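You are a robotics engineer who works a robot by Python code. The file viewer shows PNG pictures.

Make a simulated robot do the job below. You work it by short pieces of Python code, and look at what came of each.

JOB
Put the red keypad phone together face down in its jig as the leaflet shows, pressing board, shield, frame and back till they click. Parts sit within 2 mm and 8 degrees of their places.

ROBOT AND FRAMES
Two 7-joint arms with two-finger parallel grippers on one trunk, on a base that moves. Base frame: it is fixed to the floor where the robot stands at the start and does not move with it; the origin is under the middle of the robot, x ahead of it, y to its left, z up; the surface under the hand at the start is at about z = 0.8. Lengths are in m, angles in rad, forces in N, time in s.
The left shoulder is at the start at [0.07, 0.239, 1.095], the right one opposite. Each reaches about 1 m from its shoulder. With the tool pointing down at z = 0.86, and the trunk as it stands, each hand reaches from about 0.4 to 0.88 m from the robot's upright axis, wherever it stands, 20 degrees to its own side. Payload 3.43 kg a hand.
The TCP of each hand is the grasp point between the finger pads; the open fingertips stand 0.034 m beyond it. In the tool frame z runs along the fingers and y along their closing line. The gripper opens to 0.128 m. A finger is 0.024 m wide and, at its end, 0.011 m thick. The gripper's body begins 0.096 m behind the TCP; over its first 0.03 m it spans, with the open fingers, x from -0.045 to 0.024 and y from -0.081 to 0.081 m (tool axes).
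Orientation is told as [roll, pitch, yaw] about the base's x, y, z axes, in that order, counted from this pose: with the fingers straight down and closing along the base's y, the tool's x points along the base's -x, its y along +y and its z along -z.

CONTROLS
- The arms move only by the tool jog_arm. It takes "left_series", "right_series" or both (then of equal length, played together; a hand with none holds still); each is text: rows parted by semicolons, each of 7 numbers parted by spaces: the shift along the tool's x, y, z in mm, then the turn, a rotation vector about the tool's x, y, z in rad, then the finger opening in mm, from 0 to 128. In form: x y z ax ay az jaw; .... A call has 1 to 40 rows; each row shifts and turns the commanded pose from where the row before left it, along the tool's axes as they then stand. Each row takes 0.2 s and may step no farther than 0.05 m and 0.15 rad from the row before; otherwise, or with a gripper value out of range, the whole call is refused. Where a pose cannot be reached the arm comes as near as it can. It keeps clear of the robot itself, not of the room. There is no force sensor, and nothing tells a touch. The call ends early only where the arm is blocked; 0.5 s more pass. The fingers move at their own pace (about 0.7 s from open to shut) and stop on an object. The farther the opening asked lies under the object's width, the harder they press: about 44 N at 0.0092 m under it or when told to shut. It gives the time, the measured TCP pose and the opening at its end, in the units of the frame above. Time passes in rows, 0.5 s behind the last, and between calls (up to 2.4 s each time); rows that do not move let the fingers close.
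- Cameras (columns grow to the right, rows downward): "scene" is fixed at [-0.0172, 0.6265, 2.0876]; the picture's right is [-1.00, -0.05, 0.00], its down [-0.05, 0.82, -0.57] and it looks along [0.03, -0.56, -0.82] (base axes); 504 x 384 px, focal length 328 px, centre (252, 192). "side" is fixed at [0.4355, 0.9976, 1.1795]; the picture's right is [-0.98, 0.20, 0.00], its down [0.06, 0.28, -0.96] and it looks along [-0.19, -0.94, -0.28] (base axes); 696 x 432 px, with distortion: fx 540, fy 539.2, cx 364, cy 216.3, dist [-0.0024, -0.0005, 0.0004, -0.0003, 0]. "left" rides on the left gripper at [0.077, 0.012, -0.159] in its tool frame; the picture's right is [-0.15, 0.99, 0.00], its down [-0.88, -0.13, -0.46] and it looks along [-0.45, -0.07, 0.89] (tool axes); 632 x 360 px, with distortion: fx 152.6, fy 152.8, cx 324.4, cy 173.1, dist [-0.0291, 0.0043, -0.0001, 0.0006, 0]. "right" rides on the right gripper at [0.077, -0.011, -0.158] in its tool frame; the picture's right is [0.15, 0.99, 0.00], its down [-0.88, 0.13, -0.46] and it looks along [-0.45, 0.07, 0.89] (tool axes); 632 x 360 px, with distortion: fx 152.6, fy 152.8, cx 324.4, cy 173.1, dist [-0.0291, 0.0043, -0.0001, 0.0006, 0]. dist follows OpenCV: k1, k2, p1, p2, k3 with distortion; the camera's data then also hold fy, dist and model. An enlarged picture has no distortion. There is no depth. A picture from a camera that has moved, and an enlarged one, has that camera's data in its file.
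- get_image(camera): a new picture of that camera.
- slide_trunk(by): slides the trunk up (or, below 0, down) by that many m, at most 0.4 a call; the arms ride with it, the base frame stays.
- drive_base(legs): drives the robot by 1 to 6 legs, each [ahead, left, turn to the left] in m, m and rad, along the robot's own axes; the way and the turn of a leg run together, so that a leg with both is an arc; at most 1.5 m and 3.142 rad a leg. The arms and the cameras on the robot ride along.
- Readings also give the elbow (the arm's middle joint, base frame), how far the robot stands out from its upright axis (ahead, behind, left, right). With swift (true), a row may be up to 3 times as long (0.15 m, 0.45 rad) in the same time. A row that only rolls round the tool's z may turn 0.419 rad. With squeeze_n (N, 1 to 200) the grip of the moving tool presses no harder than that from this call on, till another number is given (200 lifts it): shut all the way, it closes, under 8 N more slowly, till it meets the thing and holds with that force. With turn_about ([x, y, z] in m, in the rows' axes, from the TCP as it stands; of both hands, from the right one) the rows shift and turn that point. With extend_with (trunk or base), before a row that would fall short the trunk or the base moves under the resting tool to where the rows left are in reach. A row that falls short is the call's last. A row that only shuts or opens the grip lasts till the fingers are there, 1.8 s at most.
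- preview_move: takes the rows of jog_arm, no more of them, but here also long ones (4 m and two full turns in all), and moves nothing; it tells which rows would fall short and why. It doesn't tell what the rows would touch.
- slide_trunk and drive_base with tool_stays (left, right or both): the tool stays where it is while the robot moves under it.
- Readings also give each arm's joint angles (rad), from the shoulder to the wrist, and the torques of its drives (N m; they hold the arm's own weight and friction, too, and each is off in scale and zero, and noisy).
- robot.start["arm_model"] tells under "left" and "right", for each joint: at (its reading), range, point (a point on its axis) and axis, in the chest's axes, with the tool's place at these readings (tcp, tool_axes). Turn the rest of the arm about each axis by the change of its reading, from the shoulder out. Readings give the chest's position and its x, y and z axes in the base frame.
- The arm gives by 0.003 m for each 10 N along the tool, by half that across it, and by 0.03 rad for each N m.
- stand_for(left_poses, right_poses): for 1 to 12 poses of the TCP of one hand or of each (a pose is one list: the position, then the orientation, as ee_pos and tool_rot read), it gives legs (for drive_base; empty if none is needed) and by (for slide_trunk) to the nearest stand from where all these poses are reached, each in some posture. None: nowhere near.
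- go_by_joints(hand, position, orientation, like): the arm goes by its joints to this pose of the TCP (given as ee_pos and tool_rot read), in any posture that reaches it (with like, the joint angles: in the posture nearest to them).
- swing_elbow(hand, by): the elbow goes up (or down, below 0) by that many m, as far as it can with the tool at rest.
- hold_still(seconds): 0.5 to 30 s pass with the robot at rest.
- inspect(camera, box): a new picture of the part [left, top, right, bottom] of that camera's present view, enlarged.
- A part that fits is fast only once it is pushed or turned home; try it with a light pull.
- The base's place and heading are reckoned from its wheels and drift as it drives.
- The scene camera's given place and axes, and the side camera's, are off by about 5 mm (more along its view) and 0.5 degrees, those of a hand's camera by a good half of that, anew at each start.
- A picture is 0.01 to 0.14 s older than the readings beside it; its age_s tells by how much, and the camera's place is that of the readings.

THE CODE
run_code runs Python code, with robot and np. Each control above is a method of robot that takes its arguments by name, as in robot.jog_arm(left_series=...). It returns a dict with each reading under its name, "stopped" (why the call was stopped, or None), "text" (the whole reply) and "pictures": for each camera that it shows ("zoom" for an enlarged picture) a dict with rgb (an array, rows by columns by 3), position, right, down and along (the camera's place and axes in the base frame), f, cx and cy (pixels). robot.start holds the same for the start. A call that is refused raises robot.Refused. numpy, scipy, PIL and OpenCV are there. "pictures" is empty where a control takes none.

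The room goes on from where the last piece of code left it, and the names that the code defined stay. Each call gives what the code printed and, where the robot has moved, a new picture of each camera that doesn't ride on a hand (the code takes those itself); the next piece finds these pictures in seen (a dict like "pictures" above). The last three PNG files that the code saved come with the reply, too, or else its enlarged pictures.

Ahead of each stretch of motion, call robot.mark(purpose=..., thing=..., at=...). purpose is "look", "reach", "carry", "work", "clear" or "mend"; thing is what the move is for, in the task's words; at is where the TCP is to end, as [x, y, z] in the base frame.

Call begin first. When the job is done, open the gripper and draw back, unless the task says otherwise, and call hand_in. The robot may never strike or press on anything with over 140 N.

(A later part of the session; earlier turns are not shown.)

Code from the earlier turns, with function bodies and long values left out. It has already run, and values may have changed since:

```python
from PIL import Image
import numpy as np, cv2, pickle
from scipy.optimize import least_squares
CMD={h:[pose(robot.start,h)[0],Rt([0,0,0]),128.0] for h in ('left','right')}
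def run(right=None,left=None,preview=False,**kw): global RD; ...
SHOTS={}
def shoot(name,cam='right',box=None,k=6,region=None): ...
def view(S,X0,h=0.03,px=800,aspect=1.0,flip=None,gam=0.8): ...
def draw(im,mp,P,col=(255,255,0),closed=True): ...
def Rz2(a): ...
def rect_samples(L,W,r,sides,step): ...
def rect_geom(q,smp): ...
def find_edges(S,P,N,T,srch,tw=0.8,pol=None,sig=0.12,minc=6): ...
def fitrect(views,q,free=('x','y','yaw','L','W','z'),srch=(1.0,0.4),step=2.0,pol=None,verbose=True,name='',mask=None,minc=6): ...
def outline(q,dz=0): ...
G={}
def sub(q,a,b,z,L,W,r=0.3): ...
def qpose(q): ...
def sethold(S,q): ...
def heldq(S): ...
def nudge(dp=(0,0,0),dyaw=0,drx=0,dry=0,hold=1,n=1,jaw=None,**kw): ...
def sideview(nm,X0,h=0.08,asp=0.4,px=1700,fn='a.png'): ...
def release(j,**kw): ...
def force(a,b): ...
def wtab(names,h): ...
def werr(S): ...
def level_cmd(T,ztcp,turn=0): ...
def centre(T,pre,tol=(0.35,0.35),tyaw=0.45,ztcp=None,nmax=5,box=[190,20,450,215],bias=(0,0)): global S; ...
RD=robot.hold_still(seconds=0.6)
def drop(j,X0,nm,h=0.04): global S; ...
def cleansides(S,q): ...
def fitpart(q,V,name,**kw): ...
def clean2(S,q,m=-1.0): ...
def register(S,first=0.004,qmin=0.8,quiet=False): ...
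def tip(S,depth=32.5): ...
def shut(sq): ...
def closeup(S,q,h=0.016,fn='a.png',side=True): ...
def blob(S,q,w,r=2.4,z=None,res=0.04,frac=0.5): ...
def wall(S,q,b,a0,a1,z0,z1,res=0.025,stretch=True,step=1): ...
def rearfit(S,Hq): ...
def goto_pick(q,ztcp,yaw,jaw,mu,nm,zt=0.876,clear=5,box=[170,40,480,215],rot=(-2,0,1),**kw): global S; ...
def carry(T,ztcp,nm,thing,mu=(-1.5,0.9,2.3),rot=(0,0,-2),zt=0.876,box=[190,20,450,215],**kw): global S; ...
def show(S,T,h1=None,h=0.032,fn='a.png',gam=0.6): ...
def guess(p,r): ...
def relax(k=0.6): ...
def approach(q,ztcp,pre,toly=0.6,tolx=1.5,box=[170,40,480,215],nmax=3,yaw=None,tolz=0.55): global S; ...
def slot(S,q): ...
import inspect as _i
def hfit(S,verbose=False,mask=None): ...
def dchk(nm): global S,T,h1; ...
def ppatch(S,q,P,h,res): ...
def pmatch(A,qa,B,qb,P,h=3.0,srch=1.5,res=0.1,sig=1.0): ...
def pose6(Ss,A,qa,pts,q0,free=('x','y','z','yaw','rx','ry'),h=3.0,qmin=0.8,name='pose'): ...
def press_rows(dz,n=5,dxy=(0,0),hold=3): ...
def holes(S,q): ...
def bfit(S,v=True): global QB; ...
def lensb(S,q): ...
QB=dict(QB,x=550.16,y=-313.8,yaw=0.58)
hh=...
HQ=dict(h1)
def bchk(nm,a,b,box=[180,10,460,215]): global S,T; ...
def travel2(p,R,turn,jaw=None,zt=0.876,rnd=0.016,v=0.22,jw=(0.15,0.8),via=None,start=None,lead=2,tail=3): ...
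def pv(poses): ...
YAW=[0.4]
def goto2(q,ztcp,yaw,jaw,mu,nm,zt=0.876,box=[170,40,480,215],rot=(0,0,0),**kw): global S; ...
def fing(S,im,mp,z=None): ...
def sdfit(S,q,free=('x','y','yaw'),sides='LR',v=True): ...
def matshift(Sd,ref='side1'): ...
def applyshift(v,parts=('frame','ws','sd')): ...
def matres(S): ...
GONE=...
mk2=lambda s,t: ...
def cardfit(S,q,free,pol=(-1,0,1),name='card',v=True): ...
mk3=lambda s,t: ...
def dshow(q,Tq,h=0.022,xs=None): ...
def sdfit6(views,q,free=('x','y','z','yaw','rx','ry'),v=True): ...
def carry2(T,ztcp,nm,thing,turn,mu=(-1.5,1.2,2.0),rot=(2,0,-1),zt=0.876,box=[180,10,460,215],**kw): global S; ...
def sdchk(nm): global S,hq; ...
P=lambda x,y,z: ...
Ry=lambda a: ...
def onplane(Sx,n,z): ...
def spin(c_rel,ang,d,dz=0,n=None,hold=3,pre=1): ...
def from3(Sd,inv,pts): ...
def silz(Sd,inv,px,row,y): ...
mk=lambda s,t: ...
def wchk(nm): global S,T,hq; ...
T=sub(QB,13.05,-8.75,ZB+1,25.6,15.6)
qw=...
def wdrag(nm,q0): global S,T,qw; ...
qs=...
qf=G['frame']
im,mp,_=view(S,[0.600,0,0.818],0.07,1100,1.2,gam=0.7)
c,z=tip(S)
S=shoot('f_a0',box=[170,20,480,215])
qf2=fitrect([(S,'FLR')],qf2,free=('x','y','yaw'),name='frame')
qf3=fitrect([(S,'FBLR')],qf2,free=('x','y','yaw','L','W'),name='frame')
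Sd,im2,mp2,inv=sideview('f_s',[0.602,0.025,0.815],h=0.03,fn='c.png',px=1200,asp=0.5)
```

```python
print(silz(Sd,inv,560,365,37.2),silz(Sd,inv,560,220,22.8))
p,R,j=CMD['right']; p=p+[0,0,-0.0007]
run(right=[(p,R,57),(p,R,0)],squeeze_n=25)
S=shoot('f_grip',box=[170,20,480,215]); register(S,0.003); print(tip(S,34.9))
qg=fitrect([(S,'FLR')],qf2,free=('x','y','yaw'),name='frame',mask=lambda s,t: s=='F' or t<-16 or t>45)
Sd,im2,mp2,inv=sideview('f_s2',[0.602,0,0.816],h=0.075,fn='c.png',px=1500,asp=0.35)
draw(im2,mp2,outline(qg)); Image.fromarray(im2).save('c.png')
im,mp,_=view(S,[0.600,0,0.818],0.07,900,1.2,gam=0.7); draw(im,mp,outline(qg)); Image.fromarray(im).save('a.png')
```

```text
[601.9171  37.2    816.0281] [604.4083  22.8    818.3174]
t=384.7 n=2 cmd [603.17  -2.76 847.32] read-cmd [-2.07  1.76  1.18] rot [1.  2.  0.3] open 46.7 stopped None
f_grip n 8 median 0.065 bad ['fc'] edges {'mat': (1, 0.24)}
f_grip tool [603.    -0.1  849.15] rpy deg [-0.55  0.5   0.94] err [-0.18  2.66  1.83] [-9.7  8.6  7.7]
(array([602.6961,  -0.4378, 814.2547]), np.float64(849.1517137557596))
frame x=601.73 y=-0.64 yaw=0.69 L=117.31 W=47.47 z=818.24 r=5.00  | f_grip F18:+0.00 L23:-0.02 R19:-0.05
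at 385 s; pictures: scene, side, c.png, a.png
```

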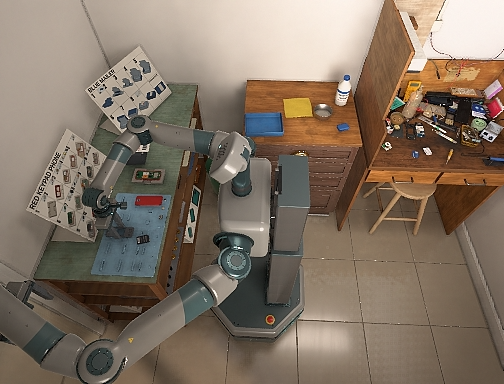

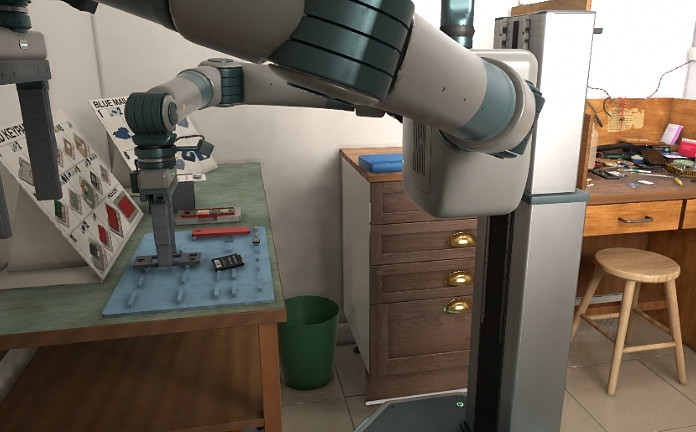

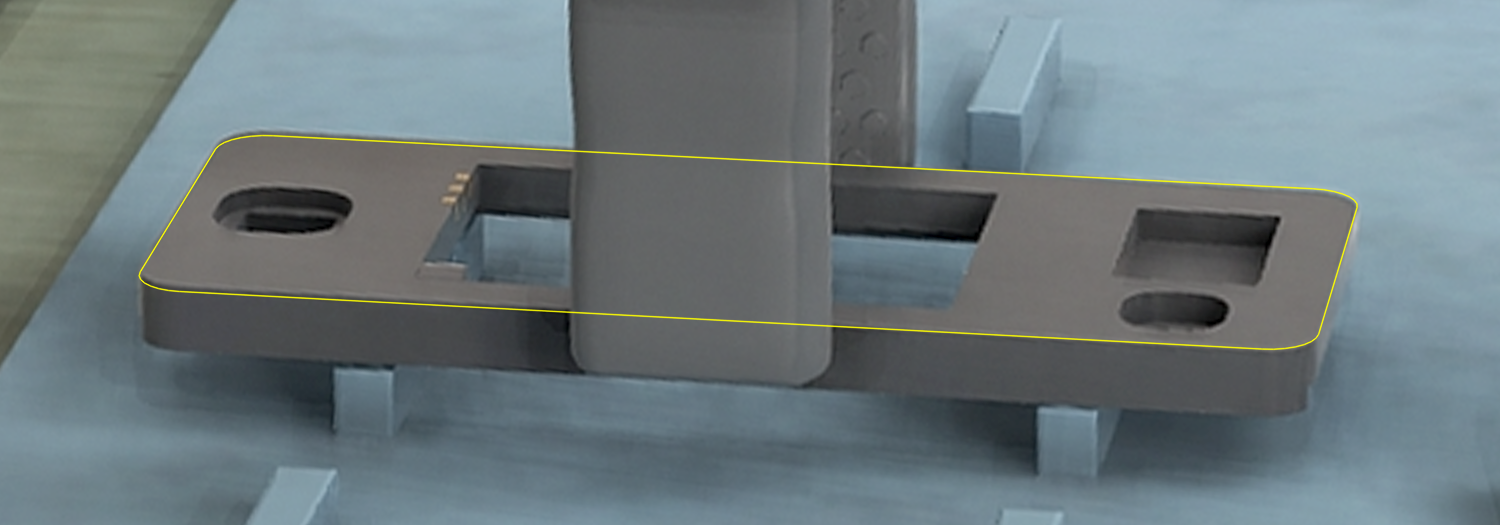

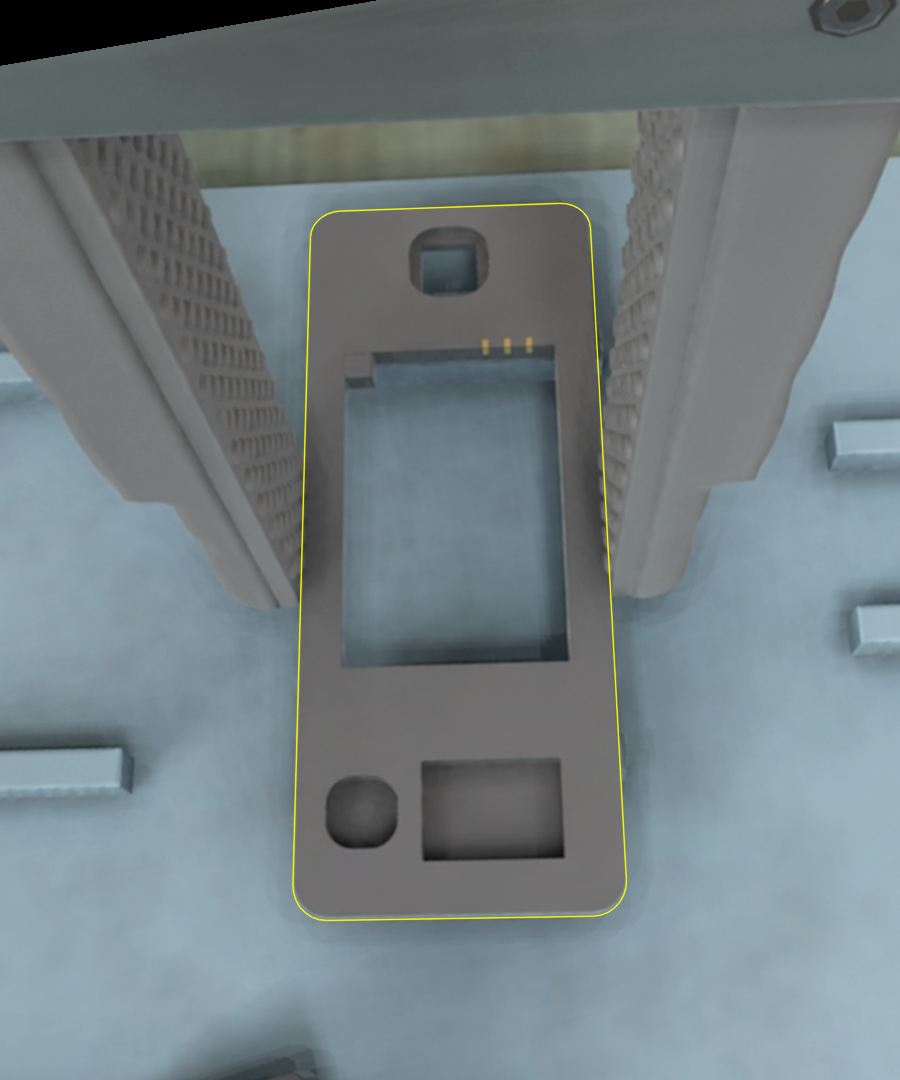

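```python
sethold(S,qg); GONE.add('fc'); GONE.add('ws')
Tq=dict(qg,x=549.8,y=-314.15,yaw=0.5,z=823.45)
carry(Tq,859.8,'f_h1','frame',mu=(-1.5,1.6,1.4),rot=(2,0,-1),zt=0.876,box=[170,10,480,215]); YAW[0]=0.7
Sd,im2,mp2,inv=sideview('f_s3',[0.549,-0.314,0.820],h=0.075,fn='c.png',px=1700,asp=0.3)
hq=heldq(S); hq.update(rx=0,ry=0)
fmask=lambda s,t: s in 'FB' or t<-16 or t>45
hq=fitrect([(S,'FLR')],hq,free=('x','y','yaw'),name='frame',mask=fmask)
draw(im2,mp2,outline(hq)); Image.fromarray(im2).save('c.png')
im,mp,_=view(S,[0.548,-0.314,0.822],0.06,1000,1.4,gam=0.7); draw(im,mp,outline(hq)); draw(im,mp,outline(HQ),(0,255,255)); Image.fromarray(im).save('a.png')
```

```text
in hand [ 1.01 -0.22 30.92] [ 0.55 -0.5  -0.25]
t=388.8 n=16 cmd [ 552.31 -315.51  858.4 ] read-cmd [-2.21  0.21 -0.1 ] rot [3.  1.  1.8] open 46.7 stopped None
f_h1 n 25 median 0.048 bad ['rng'] edges {'jig': (28, 0.03), 'rd1': (7, 0.26), 'rd2': (1, 0.3), 'rb': (1, 0.22)}
f_h1 tool [ 550.29 -314.89  859.58] rpy deg [ 0.18 -0.    0.95] err [-2.02  0.63  1.18] [5.2 0.  2.5]
frame x=549.70 y=-314.84 yaw=0.83 L=117.31 W=47.47 z=828.65 r=5.00 rx=0.00 ry=0.00  | f_h1 F2:+0.00 L23:+0.00 R21:-0.01
at 389 s; pictures: scene, side, c.png, a.png
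```

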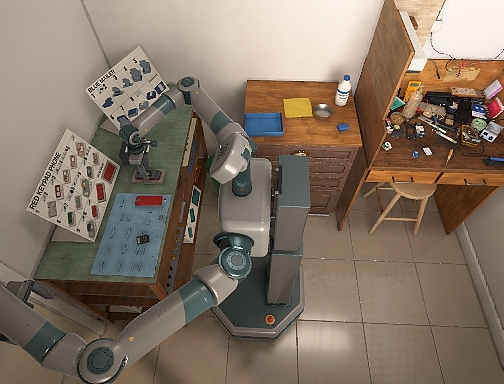

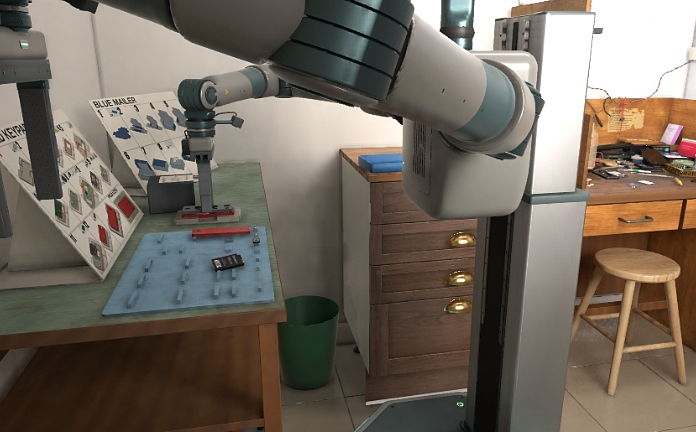

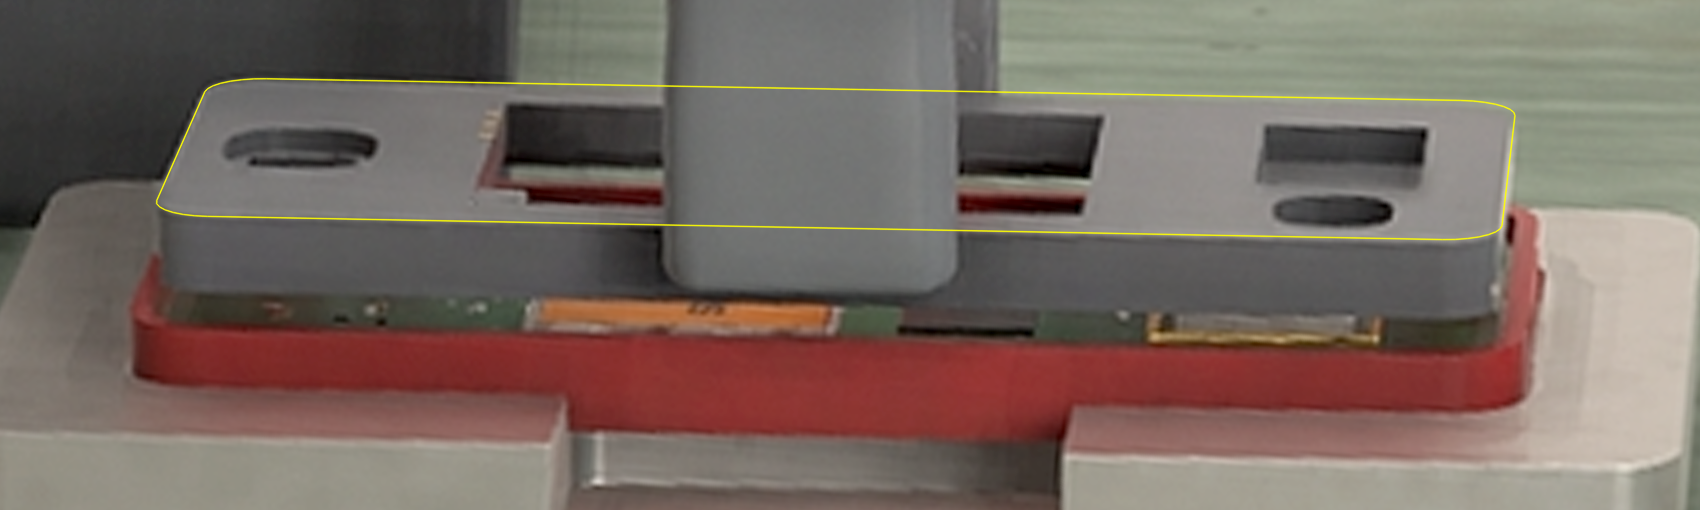

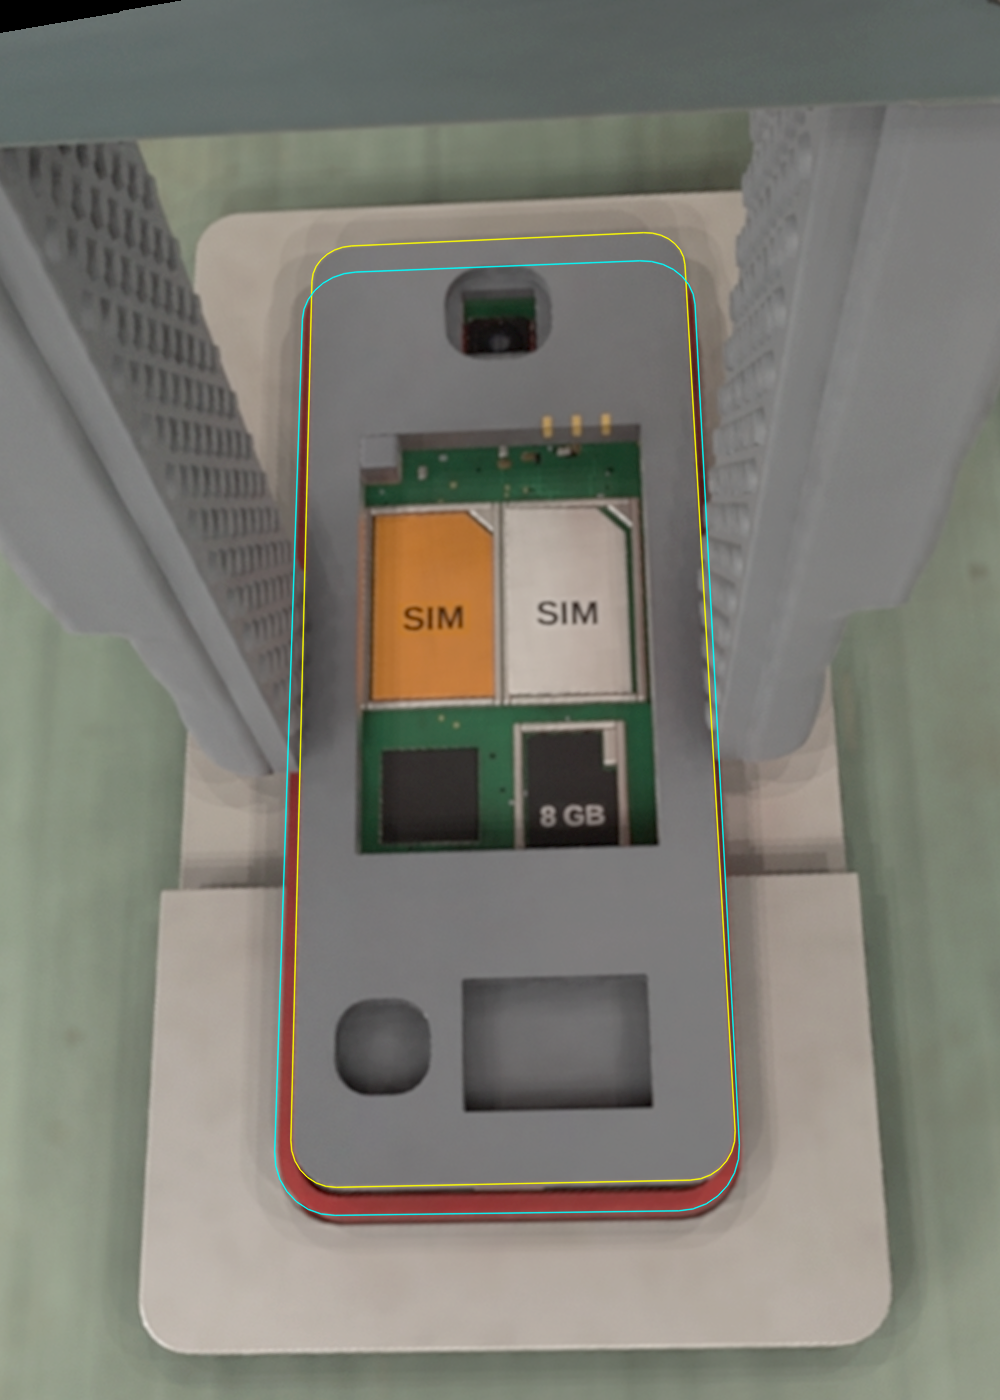

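```python
h0=hfit(SHOTS['w_e1'],verbose=True)
h1=fitrect([(S,'LR')],dict(h0,L=122.07,W=52.1),free=('y','yaw'),srch=(0.8,0.4),pol=(-1,1,1),name='housing now',mask=lambda s,t:t<-18)
bfit(S)
Sa=SHOTS['f_a0']; QF0=dict(qf3,L=117.35,W=47.3)
# features of the frame, from the picture on the mat
def feat(a,b,L,W,r,z,sides='FBLR',nm=''):
    q=fitrect([(Sa,sides)],sub(QF0,a,b,z,L,W,r),free=('x','y','L','W'),step=0.7,srch=(1.2,0.4),name=nm,minc=3,verbose=False)
    c=Rz2(np.radians(QF0['yaw'])).T@[q['x']-QF0['x'],q['y']-QF0['y'],0]; print(nm,'a %.2f b %.2f L %.2f W %.2f'%(c[0],c[1],q['L'],q['W'])); return q,(c[0],c[1])
im,mp,_=view(Sa,[0.602,0,0.818],0.035,1000,2.0,gam=0.7)
FF={}
for nm,args in dict(ring=(48,0,13.5,13.5,5,818.24),bat=(6.5,0,53.6,34.6,0.2,818.24),spk=(-43.5,-4.6,14.6,20.6,0.2,818.24),vib=(-43.5,14.6,10.6,10.6,4,818.24),sq=(48,0,9.5,9.5,0.2,816.0,'FLR')).items():
    q,c=feat(*args,nm=nm); FF[nm]=(c,q['L'],q['W']); draw(im,mp,outline(q))
Image.fromarray(im).save('a.png')
```

```text
housing L=122.07 W=52.10 r=7.00 x=549.81 y=-314.15 z=818.85 rx=0.00 ry=0.00 yaw=0.63  | w_e1 L54:-0.04 R40:-0.06
   x from the inner back edge 549.78
   housing 549.81 (549.63) -314.15 yaw 0.63
housing now L=122.07 W=52.10 r=7.00 x=549.72 y=-314.16 z=818.85 rx=0.00 ry=0.00 yaw=0.42  | f_h1 L18:-0.02 R18:-0.01
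   board 3 rms 0.047 x=549.72 y=-313.97 z=816.45 yaw=0.39 rx=0.00 ry=0.00
ring a 48.10 b 0.02 L 13.40 W 13.38
bat a 5.85 b 0.20 L 54.26 W 34.23
spk a -43.57 b -4.88 L 14.52 W 20.42
vib a -43.58 b 14.06 L 10.52 W 10.53
sq a 48.03 b 0.20 L 9.52 W 9.64
at 389 s; pictures: a.png
```

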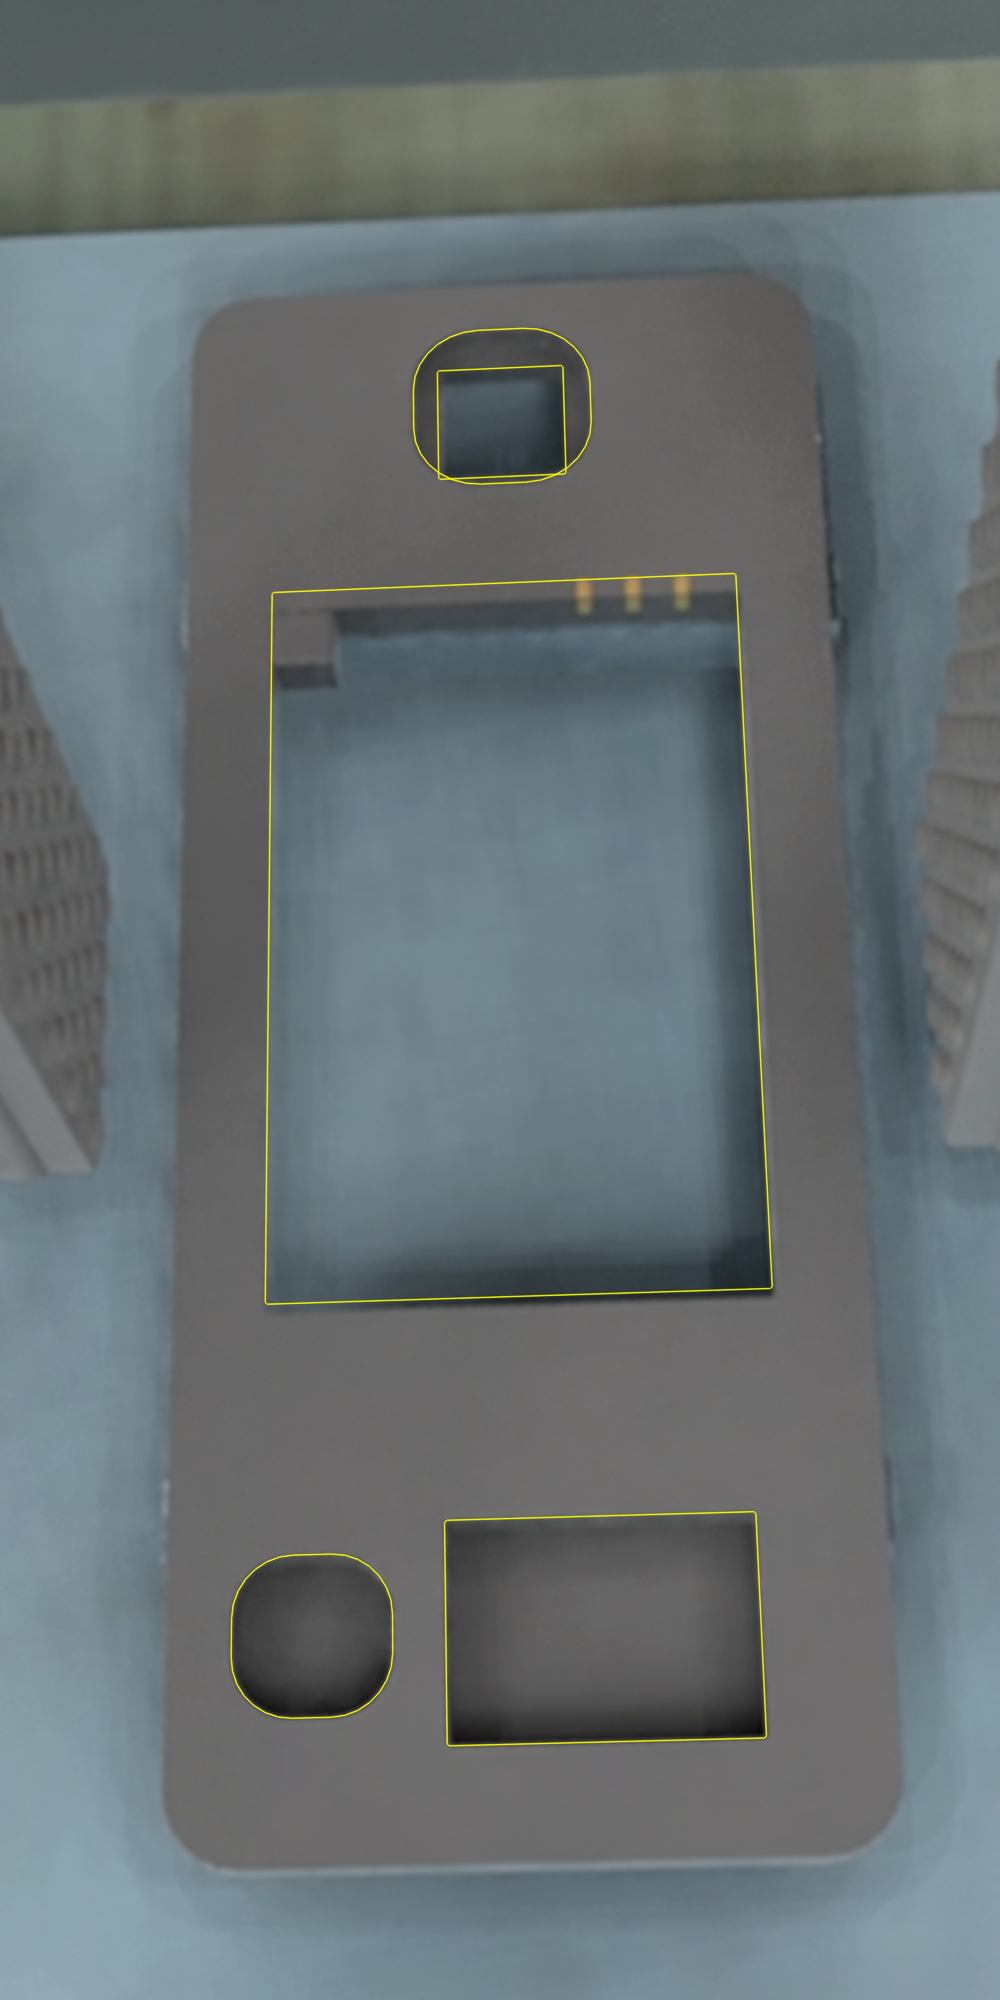

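```python
def ffit(S,q,free=('x','y','yaw'),views=None,v=True,outer=True,srch=(0.8,0.35),use=('ring','spk','vib')):
    """pose of the frame from the top edges of its pockets and its long sides"""
    q=dict(q); q.setdefault('rx',0); q.setdefault('ry',0)
    R_={'ring':(48.08,0.02,13.4,13.4,5,'FBLR'),'spk':(-43.57,-4.88,14.52,20.42,0.2,'FBLR'),'vib':(-43.58,14.06,10.52,10.53,4,'FBLR'),'out':(0,0,117.35,47.35,5,'LR')}
    ks=list(use)+(['out'] if outer else [])
    def subq(q,k):
        a,b,L,W,r,_=R_[k]; c,Rp=qpose(q); c=c*1000+Rp@[a,b,0]; return dict(x=c[0],y=c[1],z=c[2],yaw=q['yaw'],rx=q['rx'],ry=q['ry'],L=L,W=W,r=r)
    for sr in srch:
        data=[]
        for Sx in (views or [S]):
          for k in ks:
            s_=subq(q,k); smp=rect_samples(s_['L'],s_['W'],s_['r'],R_[k][5],2.0 if k=='out' else 0.7)
            if k=='out': smp=[s for s in smp if s[1]<-16 or s[1]>45]
            P_,N,T_=rect_geom(s_,smp); d,ok,_=find_edges(Sx,P_,N,T_,sr,0.4,None,minc=4)
            if ok.sum(): data.append((Sx,k,[s for s,o in zip(smp,ok) if o],Sx.ray(Sx.n(P_+N*d[:,None]/1000))[ok]))
        def res(v_,split=False):
            qq=dict(q,**dict(zip(free,v_))); out=[]
            for Sx,k,smp,rays in data:
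                P_,N,T_=rect_geom(subq(qq,k),smp); m=np.cross(T_,rays); m/=np.linalg.norm(m,axis=1,keepdims=True); m*=np.sign((m*N).sum(1))[:,None]
                out.append(((Sx.t-P_)*m).sum(1)*1000)
            return out if split else np.concatenate(out)
        v0=np.array([q[k] for k in free],float); s=least_squares(lambda v_:np.r_[res(v_),(v_-v0)*0.003],v0,loss='cauchy',f_scale=0.1); q.update(zip(free,map(float,s.x)))
    if v:
        txt=''
        for (Sx,k,smp,_),r in zip(data,res(s.x,True)):
            sd=np.array([a for a,b in smp]); txt+=f' | {k} '+' '.join(f'{c}{(sd==c).sum()}:{np.median(r[sd==c]):+.2f}' for c in 'FBLR' if (sd==c).any())
        print('frame',' '.join(f'{k}={q[k]:.2f}' for k in ('x','y','z','yaw','rx','ry')),txt)
    return q
a=ffit(S,hq); b=ffit(S,a,free=('x','y','z','yaw','ry'))
c_=fitrect([(Sd,'FBR')],a,free=('x','z','ry'),name='side',mask=lambda s,t: s!='R' or abs(t)>22)
c2=fitrect([(Sd,'FBRL')],dict(h1,L=122.07,W=52.1),free=('x','z'),name='side housing',mask=lambda s,t: s in 'FB' and t>10 or s=='L')
print(fitrect([(SHOTS['sd'],'FBRL')],dict(h1,L=122.07,W=52.1),free=('x','z','ry'),name='side housing before')['x'])
```

```text
frame x=549.40 y=-314.88 z=828.65 yaw=0.92 rx=0.00 ry=0.00  | ring F5:+0.17 B5:-0.05 L5:+0.00 R5:+0.09 | spk F28:-0.04 B28:-0.02 L20:-0.04 R20:-0.00 | vib F3:+0.00 B3:-0.04 L3:-0.08 R3:+0.06 | out L23:+0.04 R23:-0.03
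frame x=549.46 y=-314.88 z=828.51 yaw=0.91 rx=0.00 ry=-0.35  | ring F5:+0.01 B3:+0.06 L5:+0.01 R5:+0.08 | spk F28:-0.02 B28:-0.02 L20:-0.01 R20:+0.01 | vib F3:+0.02 B3:-0.05 L3:-0.03 R3:+0.02 | out L23:+0.04 R23:-0.00
side x=549.97 y=-314.88 yaw=0.92 L=117.31 W=47.47 z=828.69 r=5.00 rx=0.00 ry=0.27  | f_s3 F18:-0.03 B18:-0.03 R18:+0.02
side housing L=122.07 W=52.10 r=7.00 x=549.89 y=-314.16 z=819.10 rx=0.00 ry=0.00 yaw=0.42  | f_s3 F4:-0.24 B4:-0.03 L21:-0.01
side housing before L=122.07 W=52.10 r=7.00 x=549.72 y=-314.16 z=819.07 rx=0.00 ry=0.03 yaw=0.42  | sd F19:-0.02 B19:-0.02 L47:+0.01 R20:+0.03
549.7208239332853
at 389 s; pictures: none, as the robot has not moved
```

```python
qa=dict(a,z=828.45,x=549.5); ims=[]
for X0 in ([0.492,-0.315,0.825],[0.606,-0.314,0.828]):
    im,mp,_=view(S,X0,0.014,800,0.6,gam=0.8); draw(im,mp,outline(qa)); draw(im,mp,outline(dict(qa,z=821.45)),(255,0,255)); draw(im,mp,outline(dict(h1,L=118,W=48,r=5)),(0,255,255)); ims.append(im)
Image.fromarray(np.hstack(ims)).save('a.png'); ims=[]
for X0 in ([0.606,-0.300,0.823],[0.492,-0.300,0.823]):
    im,mp,_=view(Sd,X0,0.012,800,1.0,gam=0.8); draw(im,mp,outline(dict(qa,z=828.7))); draw(im,mp,outline(dict(qa,z=821.7)),(255,0,255)); draw(im,mp,outline(dict(h1,L=122,W=52,r=7,z=819.08)),(0,255,255)); ims.append(im)
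Image.fromarray(np.hstack(ims)).save('b.png')
```

```text
at 389 s; pictures: a.png, b.png
```

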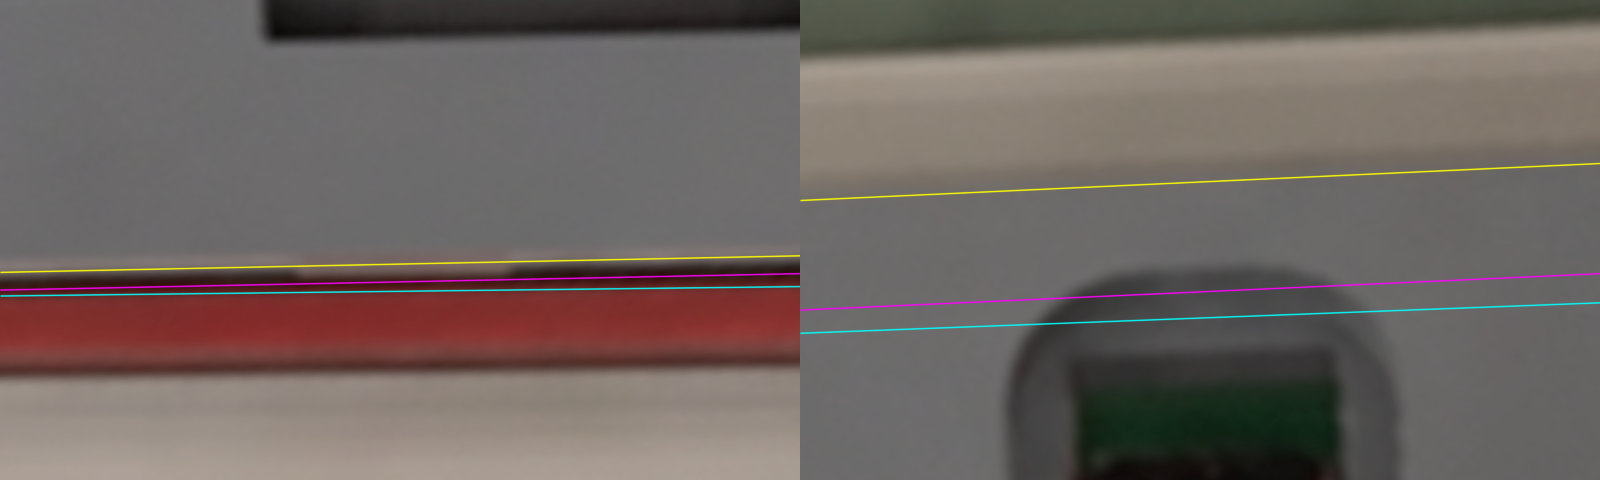

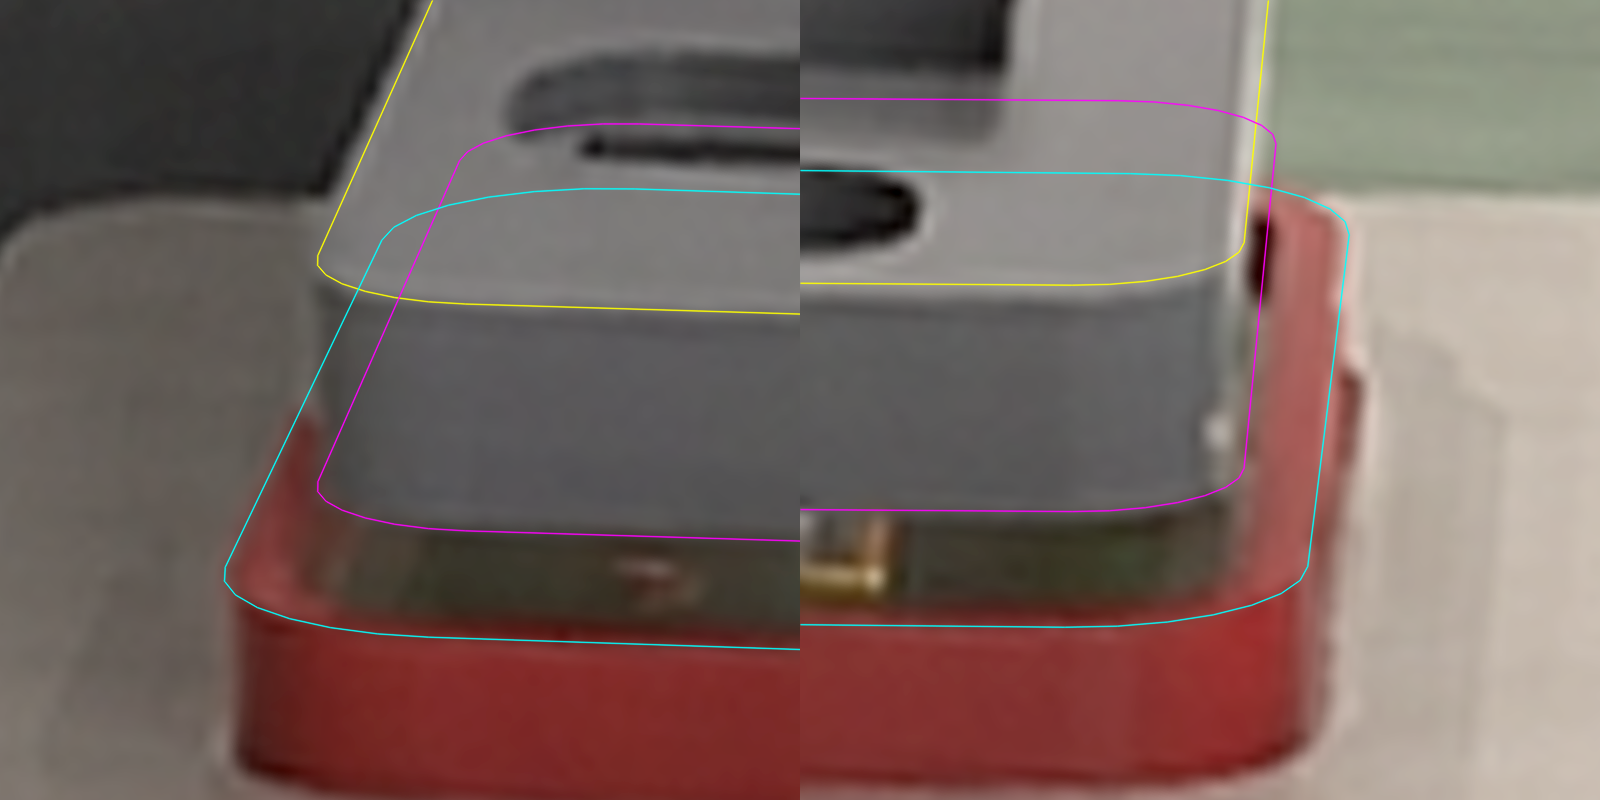

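```python
src=_i.getsource(ffit).replace('48.08,0.02','47.95,0.02').replace('-43.57,-4.88','-44.08,-4.88').replace('-43.58,14.06','-44.08,14.06')
exec(src)
b=ffit(S,dict(a,x=549.95),free=('x','y','z','yaw','ry')); a=ffit(S,dict(a,x=549.95,z=828.45))
sethold(S,a); HQ.update(x=549.72,y=-314.16,yaw=0.5)
def fchk(nm,side=False):
    global S,hq,hh
    S=shoot(nm,box=[170,10,480,215]); register(S,0.003)
    hq=ffit(S,heldq(S)); 
    hh=fitrect([(S,'LR')],dict(HQ,L=122.07,W=52.1),free=('y','yaw'),srch=(0.8,0.4),pol=(-1,1,1),name='   housing',mask=lambda s,t:t<-18)
    hb=fitrect([(S,'B')],dict(hh,L=117.9,W=47.9,r=5),free=('x',),srch=(0.5,0.3),pol=(1,0,0),name='   inner B',minc=3)
    print('   off x %.2f y %.2f yaw %.2f z(top) %.2f'%(hq['x']-HQ['x'],hq['y']-HQ['y'],hq['yaw']-HQ['yaw'],hq['z']))
    im,mp,_=view(S,[0.548,-0.314,0.822],0.04,600,2.0,gam=0.7); Image.fromarray(im).save('a.png')
    return sideview(nm+'s',[0.549,-0.314,0.820],h=0.07,fn='c.png',px=1700,asp=0.3)
nudge((-0.3,0.6,-2.0),dyaw=-0.4,n=2,hold=3); _=fchk('f_h2')
```

```text
frame x=549.95 y=-314.85 z=828.35 yaw=0.95 rx=0.00 ry=-0.01  | ring F5:-0.02 L5:-0.00 R5:+0.14 | spk F28:-0.02 B28:-0.02 L20:-0.01 R20:+0.01 | vib F3:+0.02 B3:-0.04 L3:-0.04 R3:+0.03 | out L23:+0.06 R23:-0.00
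frame x=549.94 y=-314.85 z=828.45 yaw=0.94 rx=0.00 ry=0.00  | ring F5:-0.05 L5:-0.00 R5:+0.13 | spk F28:-0.02 B28:-0.02 L20:-0.02 R20:+0.00 | vib F3:+0.02 B3:-0.05 L3:-0.06 R3:+0.04 | out L23:+0.05 R23:-0.01
in hand [ 0.35 -0.06 31.13] [-0.18  0.   -0.01]
t=389.9 n=5 cmd [ 552.01 -314.91  856.4 ] read-cmd [-1.51  1.71  0.7 ] rot [ 2.   4.  -0.2] open 46.7 stopped None
f_h2 n 25 median 0.048 bad ['rng'] edges {'jig': (29, 0.05), 'rd1': (8, 0.19), 'rd2': (3, 0.24), 'rb': (1, 0.22)}
f_h2 tool [ 550.08 -313.12  857.56] rpy deg [0.15 0.05 0.42] err [-1.92  1.79  1.16] [4.7 0.9 0.2]
frame x=549.71 y=-313.13 z=826.43 yaw=0.38 rx=-0.03 ry=0.05  | ring F5:-0.07 L5:+0.03 R5:+0.08 | spk F28:-0.02 B28:-0.02 L20:-0.02 R20:+0.01 | vib F3:+0.01 B3:-0.03 L3:-0.06 R3:+0.04 | out L19:+0.03 R23:-0.06
   housing L=122.07 W=52.10 r=7.00 x=549.72 y=-313.85 z=818.85 rx=0.00 ry=0.00 yaw=0.79  | f_h2 L18:+0.01 R18:+0.00
   inner B L=117.90 W=47.90 r=5.00 x=549.64 y=-313.85 z=818.85 rx=0.00 ry=0.00 yaw=0.79  | f_h2 B19:+0.00
   off x -0.01 y 1.03 yaw -0.12 z(top) 826.43
at 390 s; pictures: scene, side, a.png, c.png
```

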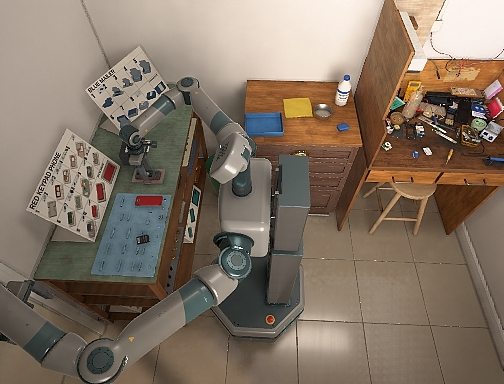

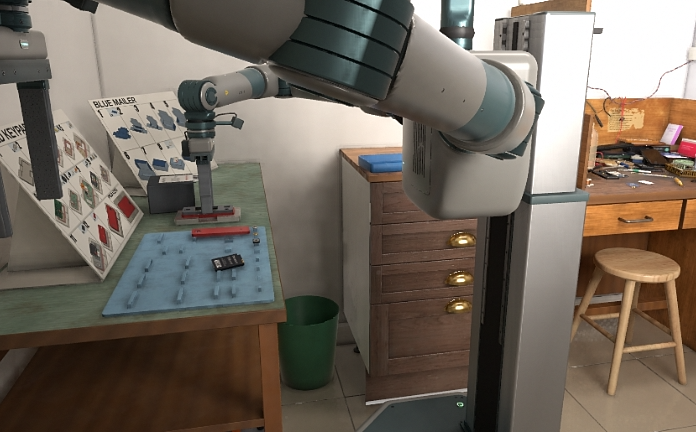

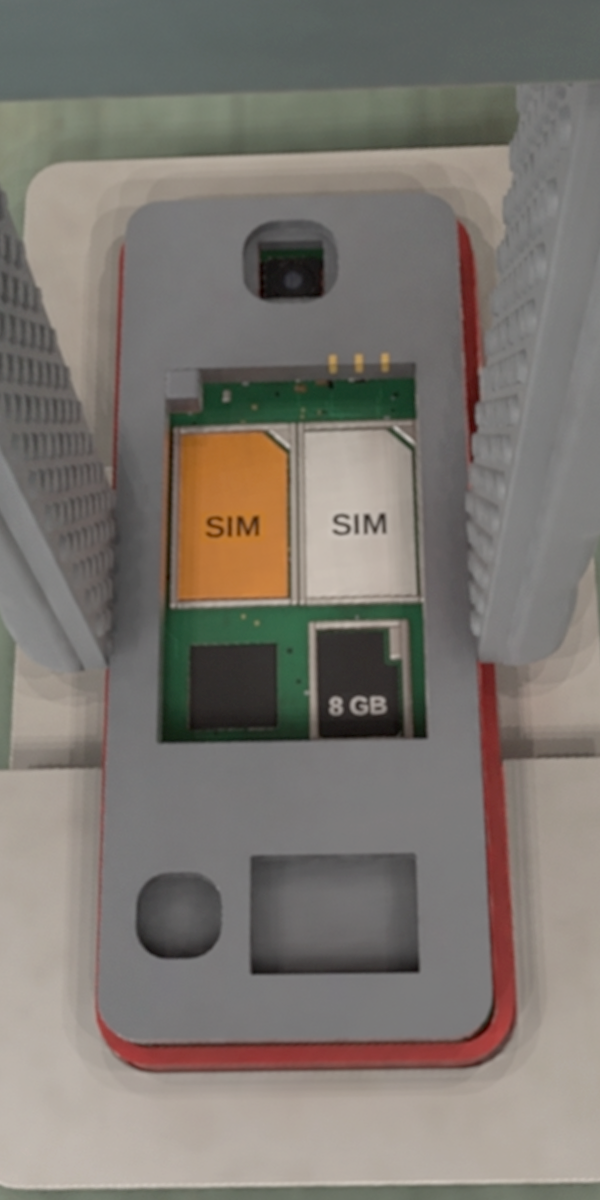

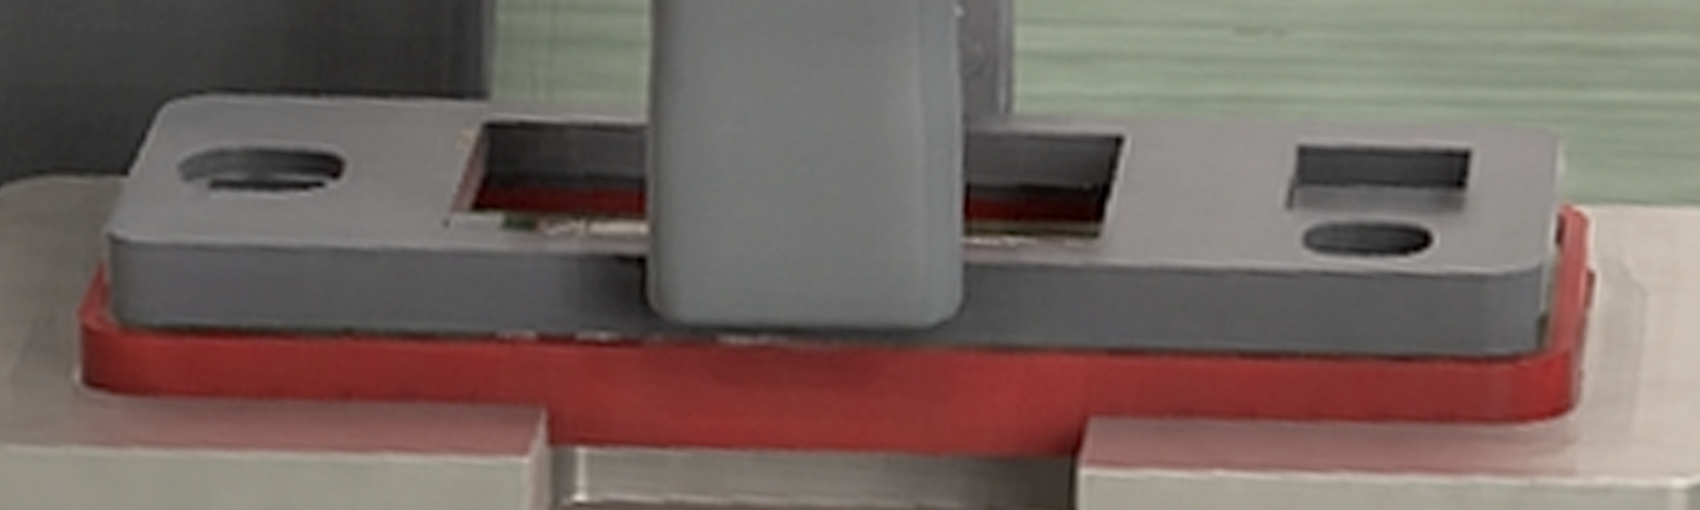

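```python
bfit(S)
h2=fitrect([(S,'R')],dict(hh),free=('y','yaw'),srch=(0.8,0.4),pol=(-1,1,1),name='R all',mask=lambda s,t:t<-18 or t>35)
h3=fitrect([(SHOTS['f_h1'],'R')],dict(HQ,L=122.07,W=52.1),free=('y','yaw'),srch=(0.8,0.4),pol=(-1,1,1),name='R all before',mask=lambda s,t:t<-18 or t>35)
ims=[]
for k in ('f_h1','f_h2'):
    im,mp,_=view(SHOTS[k],[0.598,-0.3135,0.820],0.012,700,1.0,gam=0.6); draw(im,mp,outline(sub(dict(QB,x=549.72,y=-313.97,yaw=0.39),48,0,820.1,8.5,8.5)),(0,255,255)); ims.append(im)
Image.fromarray(np.hstack(ims)).save('a.png')
print(force(SHOTS['f_h1'].rd,RD))
```

```text
board 1 rms 0.000 x=549.75 y=-313.66 z=816.45 yaw=0.56 rx=0.00 ry=0.00
R all L=122.07 W=52.10 r=7.00 x=549.72 y=-313.98 z=818.85 rx=0.00 ry=0.00 yaw=0.63  | f_h2 R23:+0.00
R all before L=122.07 W=52.10 r=7.00 x=549.72 y=-314.05 z=818.85 rx=0.00 ry=0.00 yaw=0.58  | f_h1 R27:-0.00
[-0.  -0.7  1.2]
at 390 s; pictures: a.png
```

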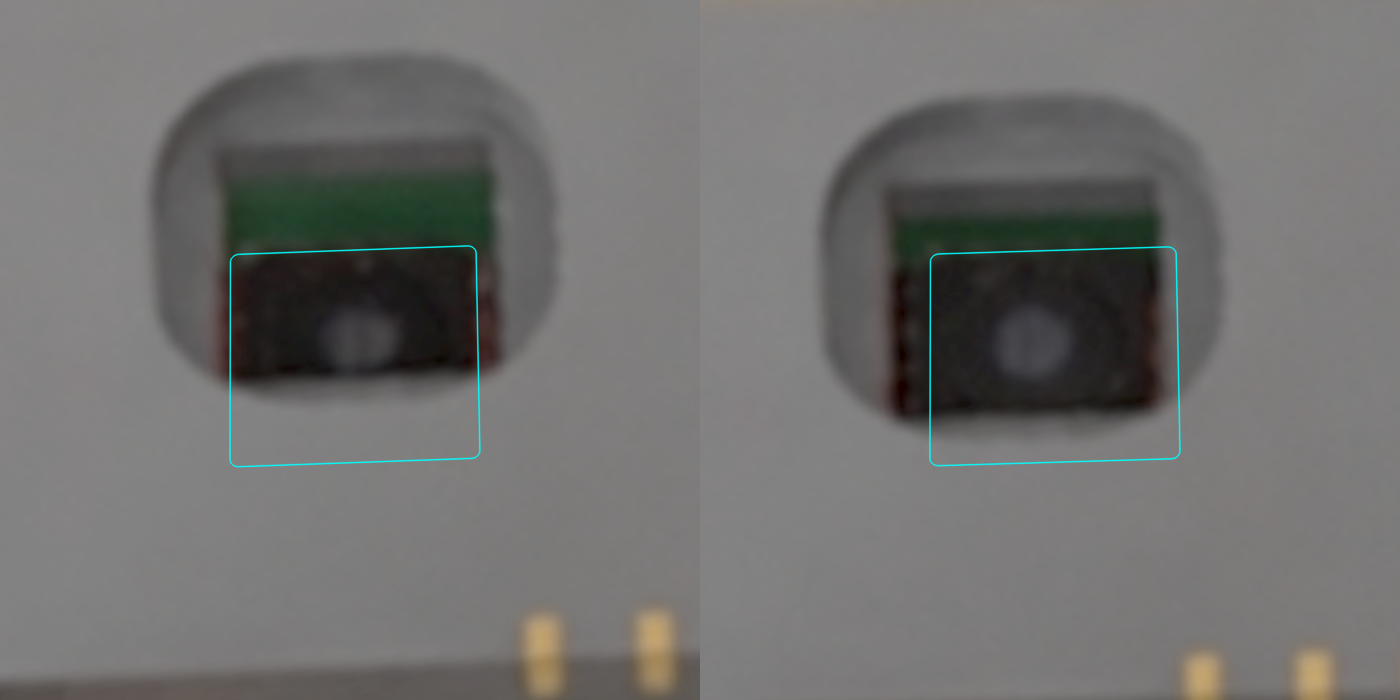

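```python
HQ.update(y=-314.02,yaw=0.6)
nudge((0,-0.85,0),dyaw=0.15,hold=3); _=fchk('f_h3')
h2=fitrect([(S,'R')],dict(hh),free=('y','yaw'),srch=(0.8,0.4),pol=(-1,1,1),name='R all',mask=lambda s,t:t<-18 or t>35)
```

```text
t=390.8 n=4 cmd [ 552.01 -315.76  856.4 ] read-cmd [-2.31  1.76  2.  ] rot [ 4.   4.  -2.8] open 46.7 stopped None
f_h3 n 25 median 0.057 bad ['rng'] edges {'jig': (31, 0.04), 'mat': (3, 0.37), 'rd1': (8, 0.23), 'rd2': (2, 0.29), 'rb': (1, 0.23)}
f_h3 tool [ 550.01 -313.85  857.63] rpy deg [0.2  0.04 0.44] err [-2.    1.91  1.23] [ 5.4  0.8 -2.2]
frame x=549.63 y=-313.81 z=826.50 yaw=0.41 rx=0.01 ry=0.04  | ring F5:-0.07 L5:-0.02 R5:+0.10 | spk F28:-0.02 B28:-0.02 L20:-0.02 R20:+0.00 | vib F3:+0.02 B3:-0.04 L3:-0.05 R3:+0.04 | out L23:+0.06 R23:-0.02
   housing L=122.07 W=52.10 r=7.00 x=549.72 y=-313.89 z=818.85 rx=0.00 ry=0.00 yaw=0.73  | f_h3 L18:-0.00 R18:-0.00
   inner B L=117.90 W=47.90 r=5.00 x=549.60 y=-313.89 z=818.85 rx=0.00 ry=0.00 yaw=0.73  | f_h3 B19:+0.01
   off x -0.09 y 0.21 yaw -0.19 z(top) 826.50
R all L=122.07 W=52.10 r=7.00 x=549.72 y=-313.95 z=818.85 rx=0.00 ry=0.00 yaw=0.64  | f_h3 R27:+0.01
at 391 s; pictures: scene, side, a.png, c.png
```

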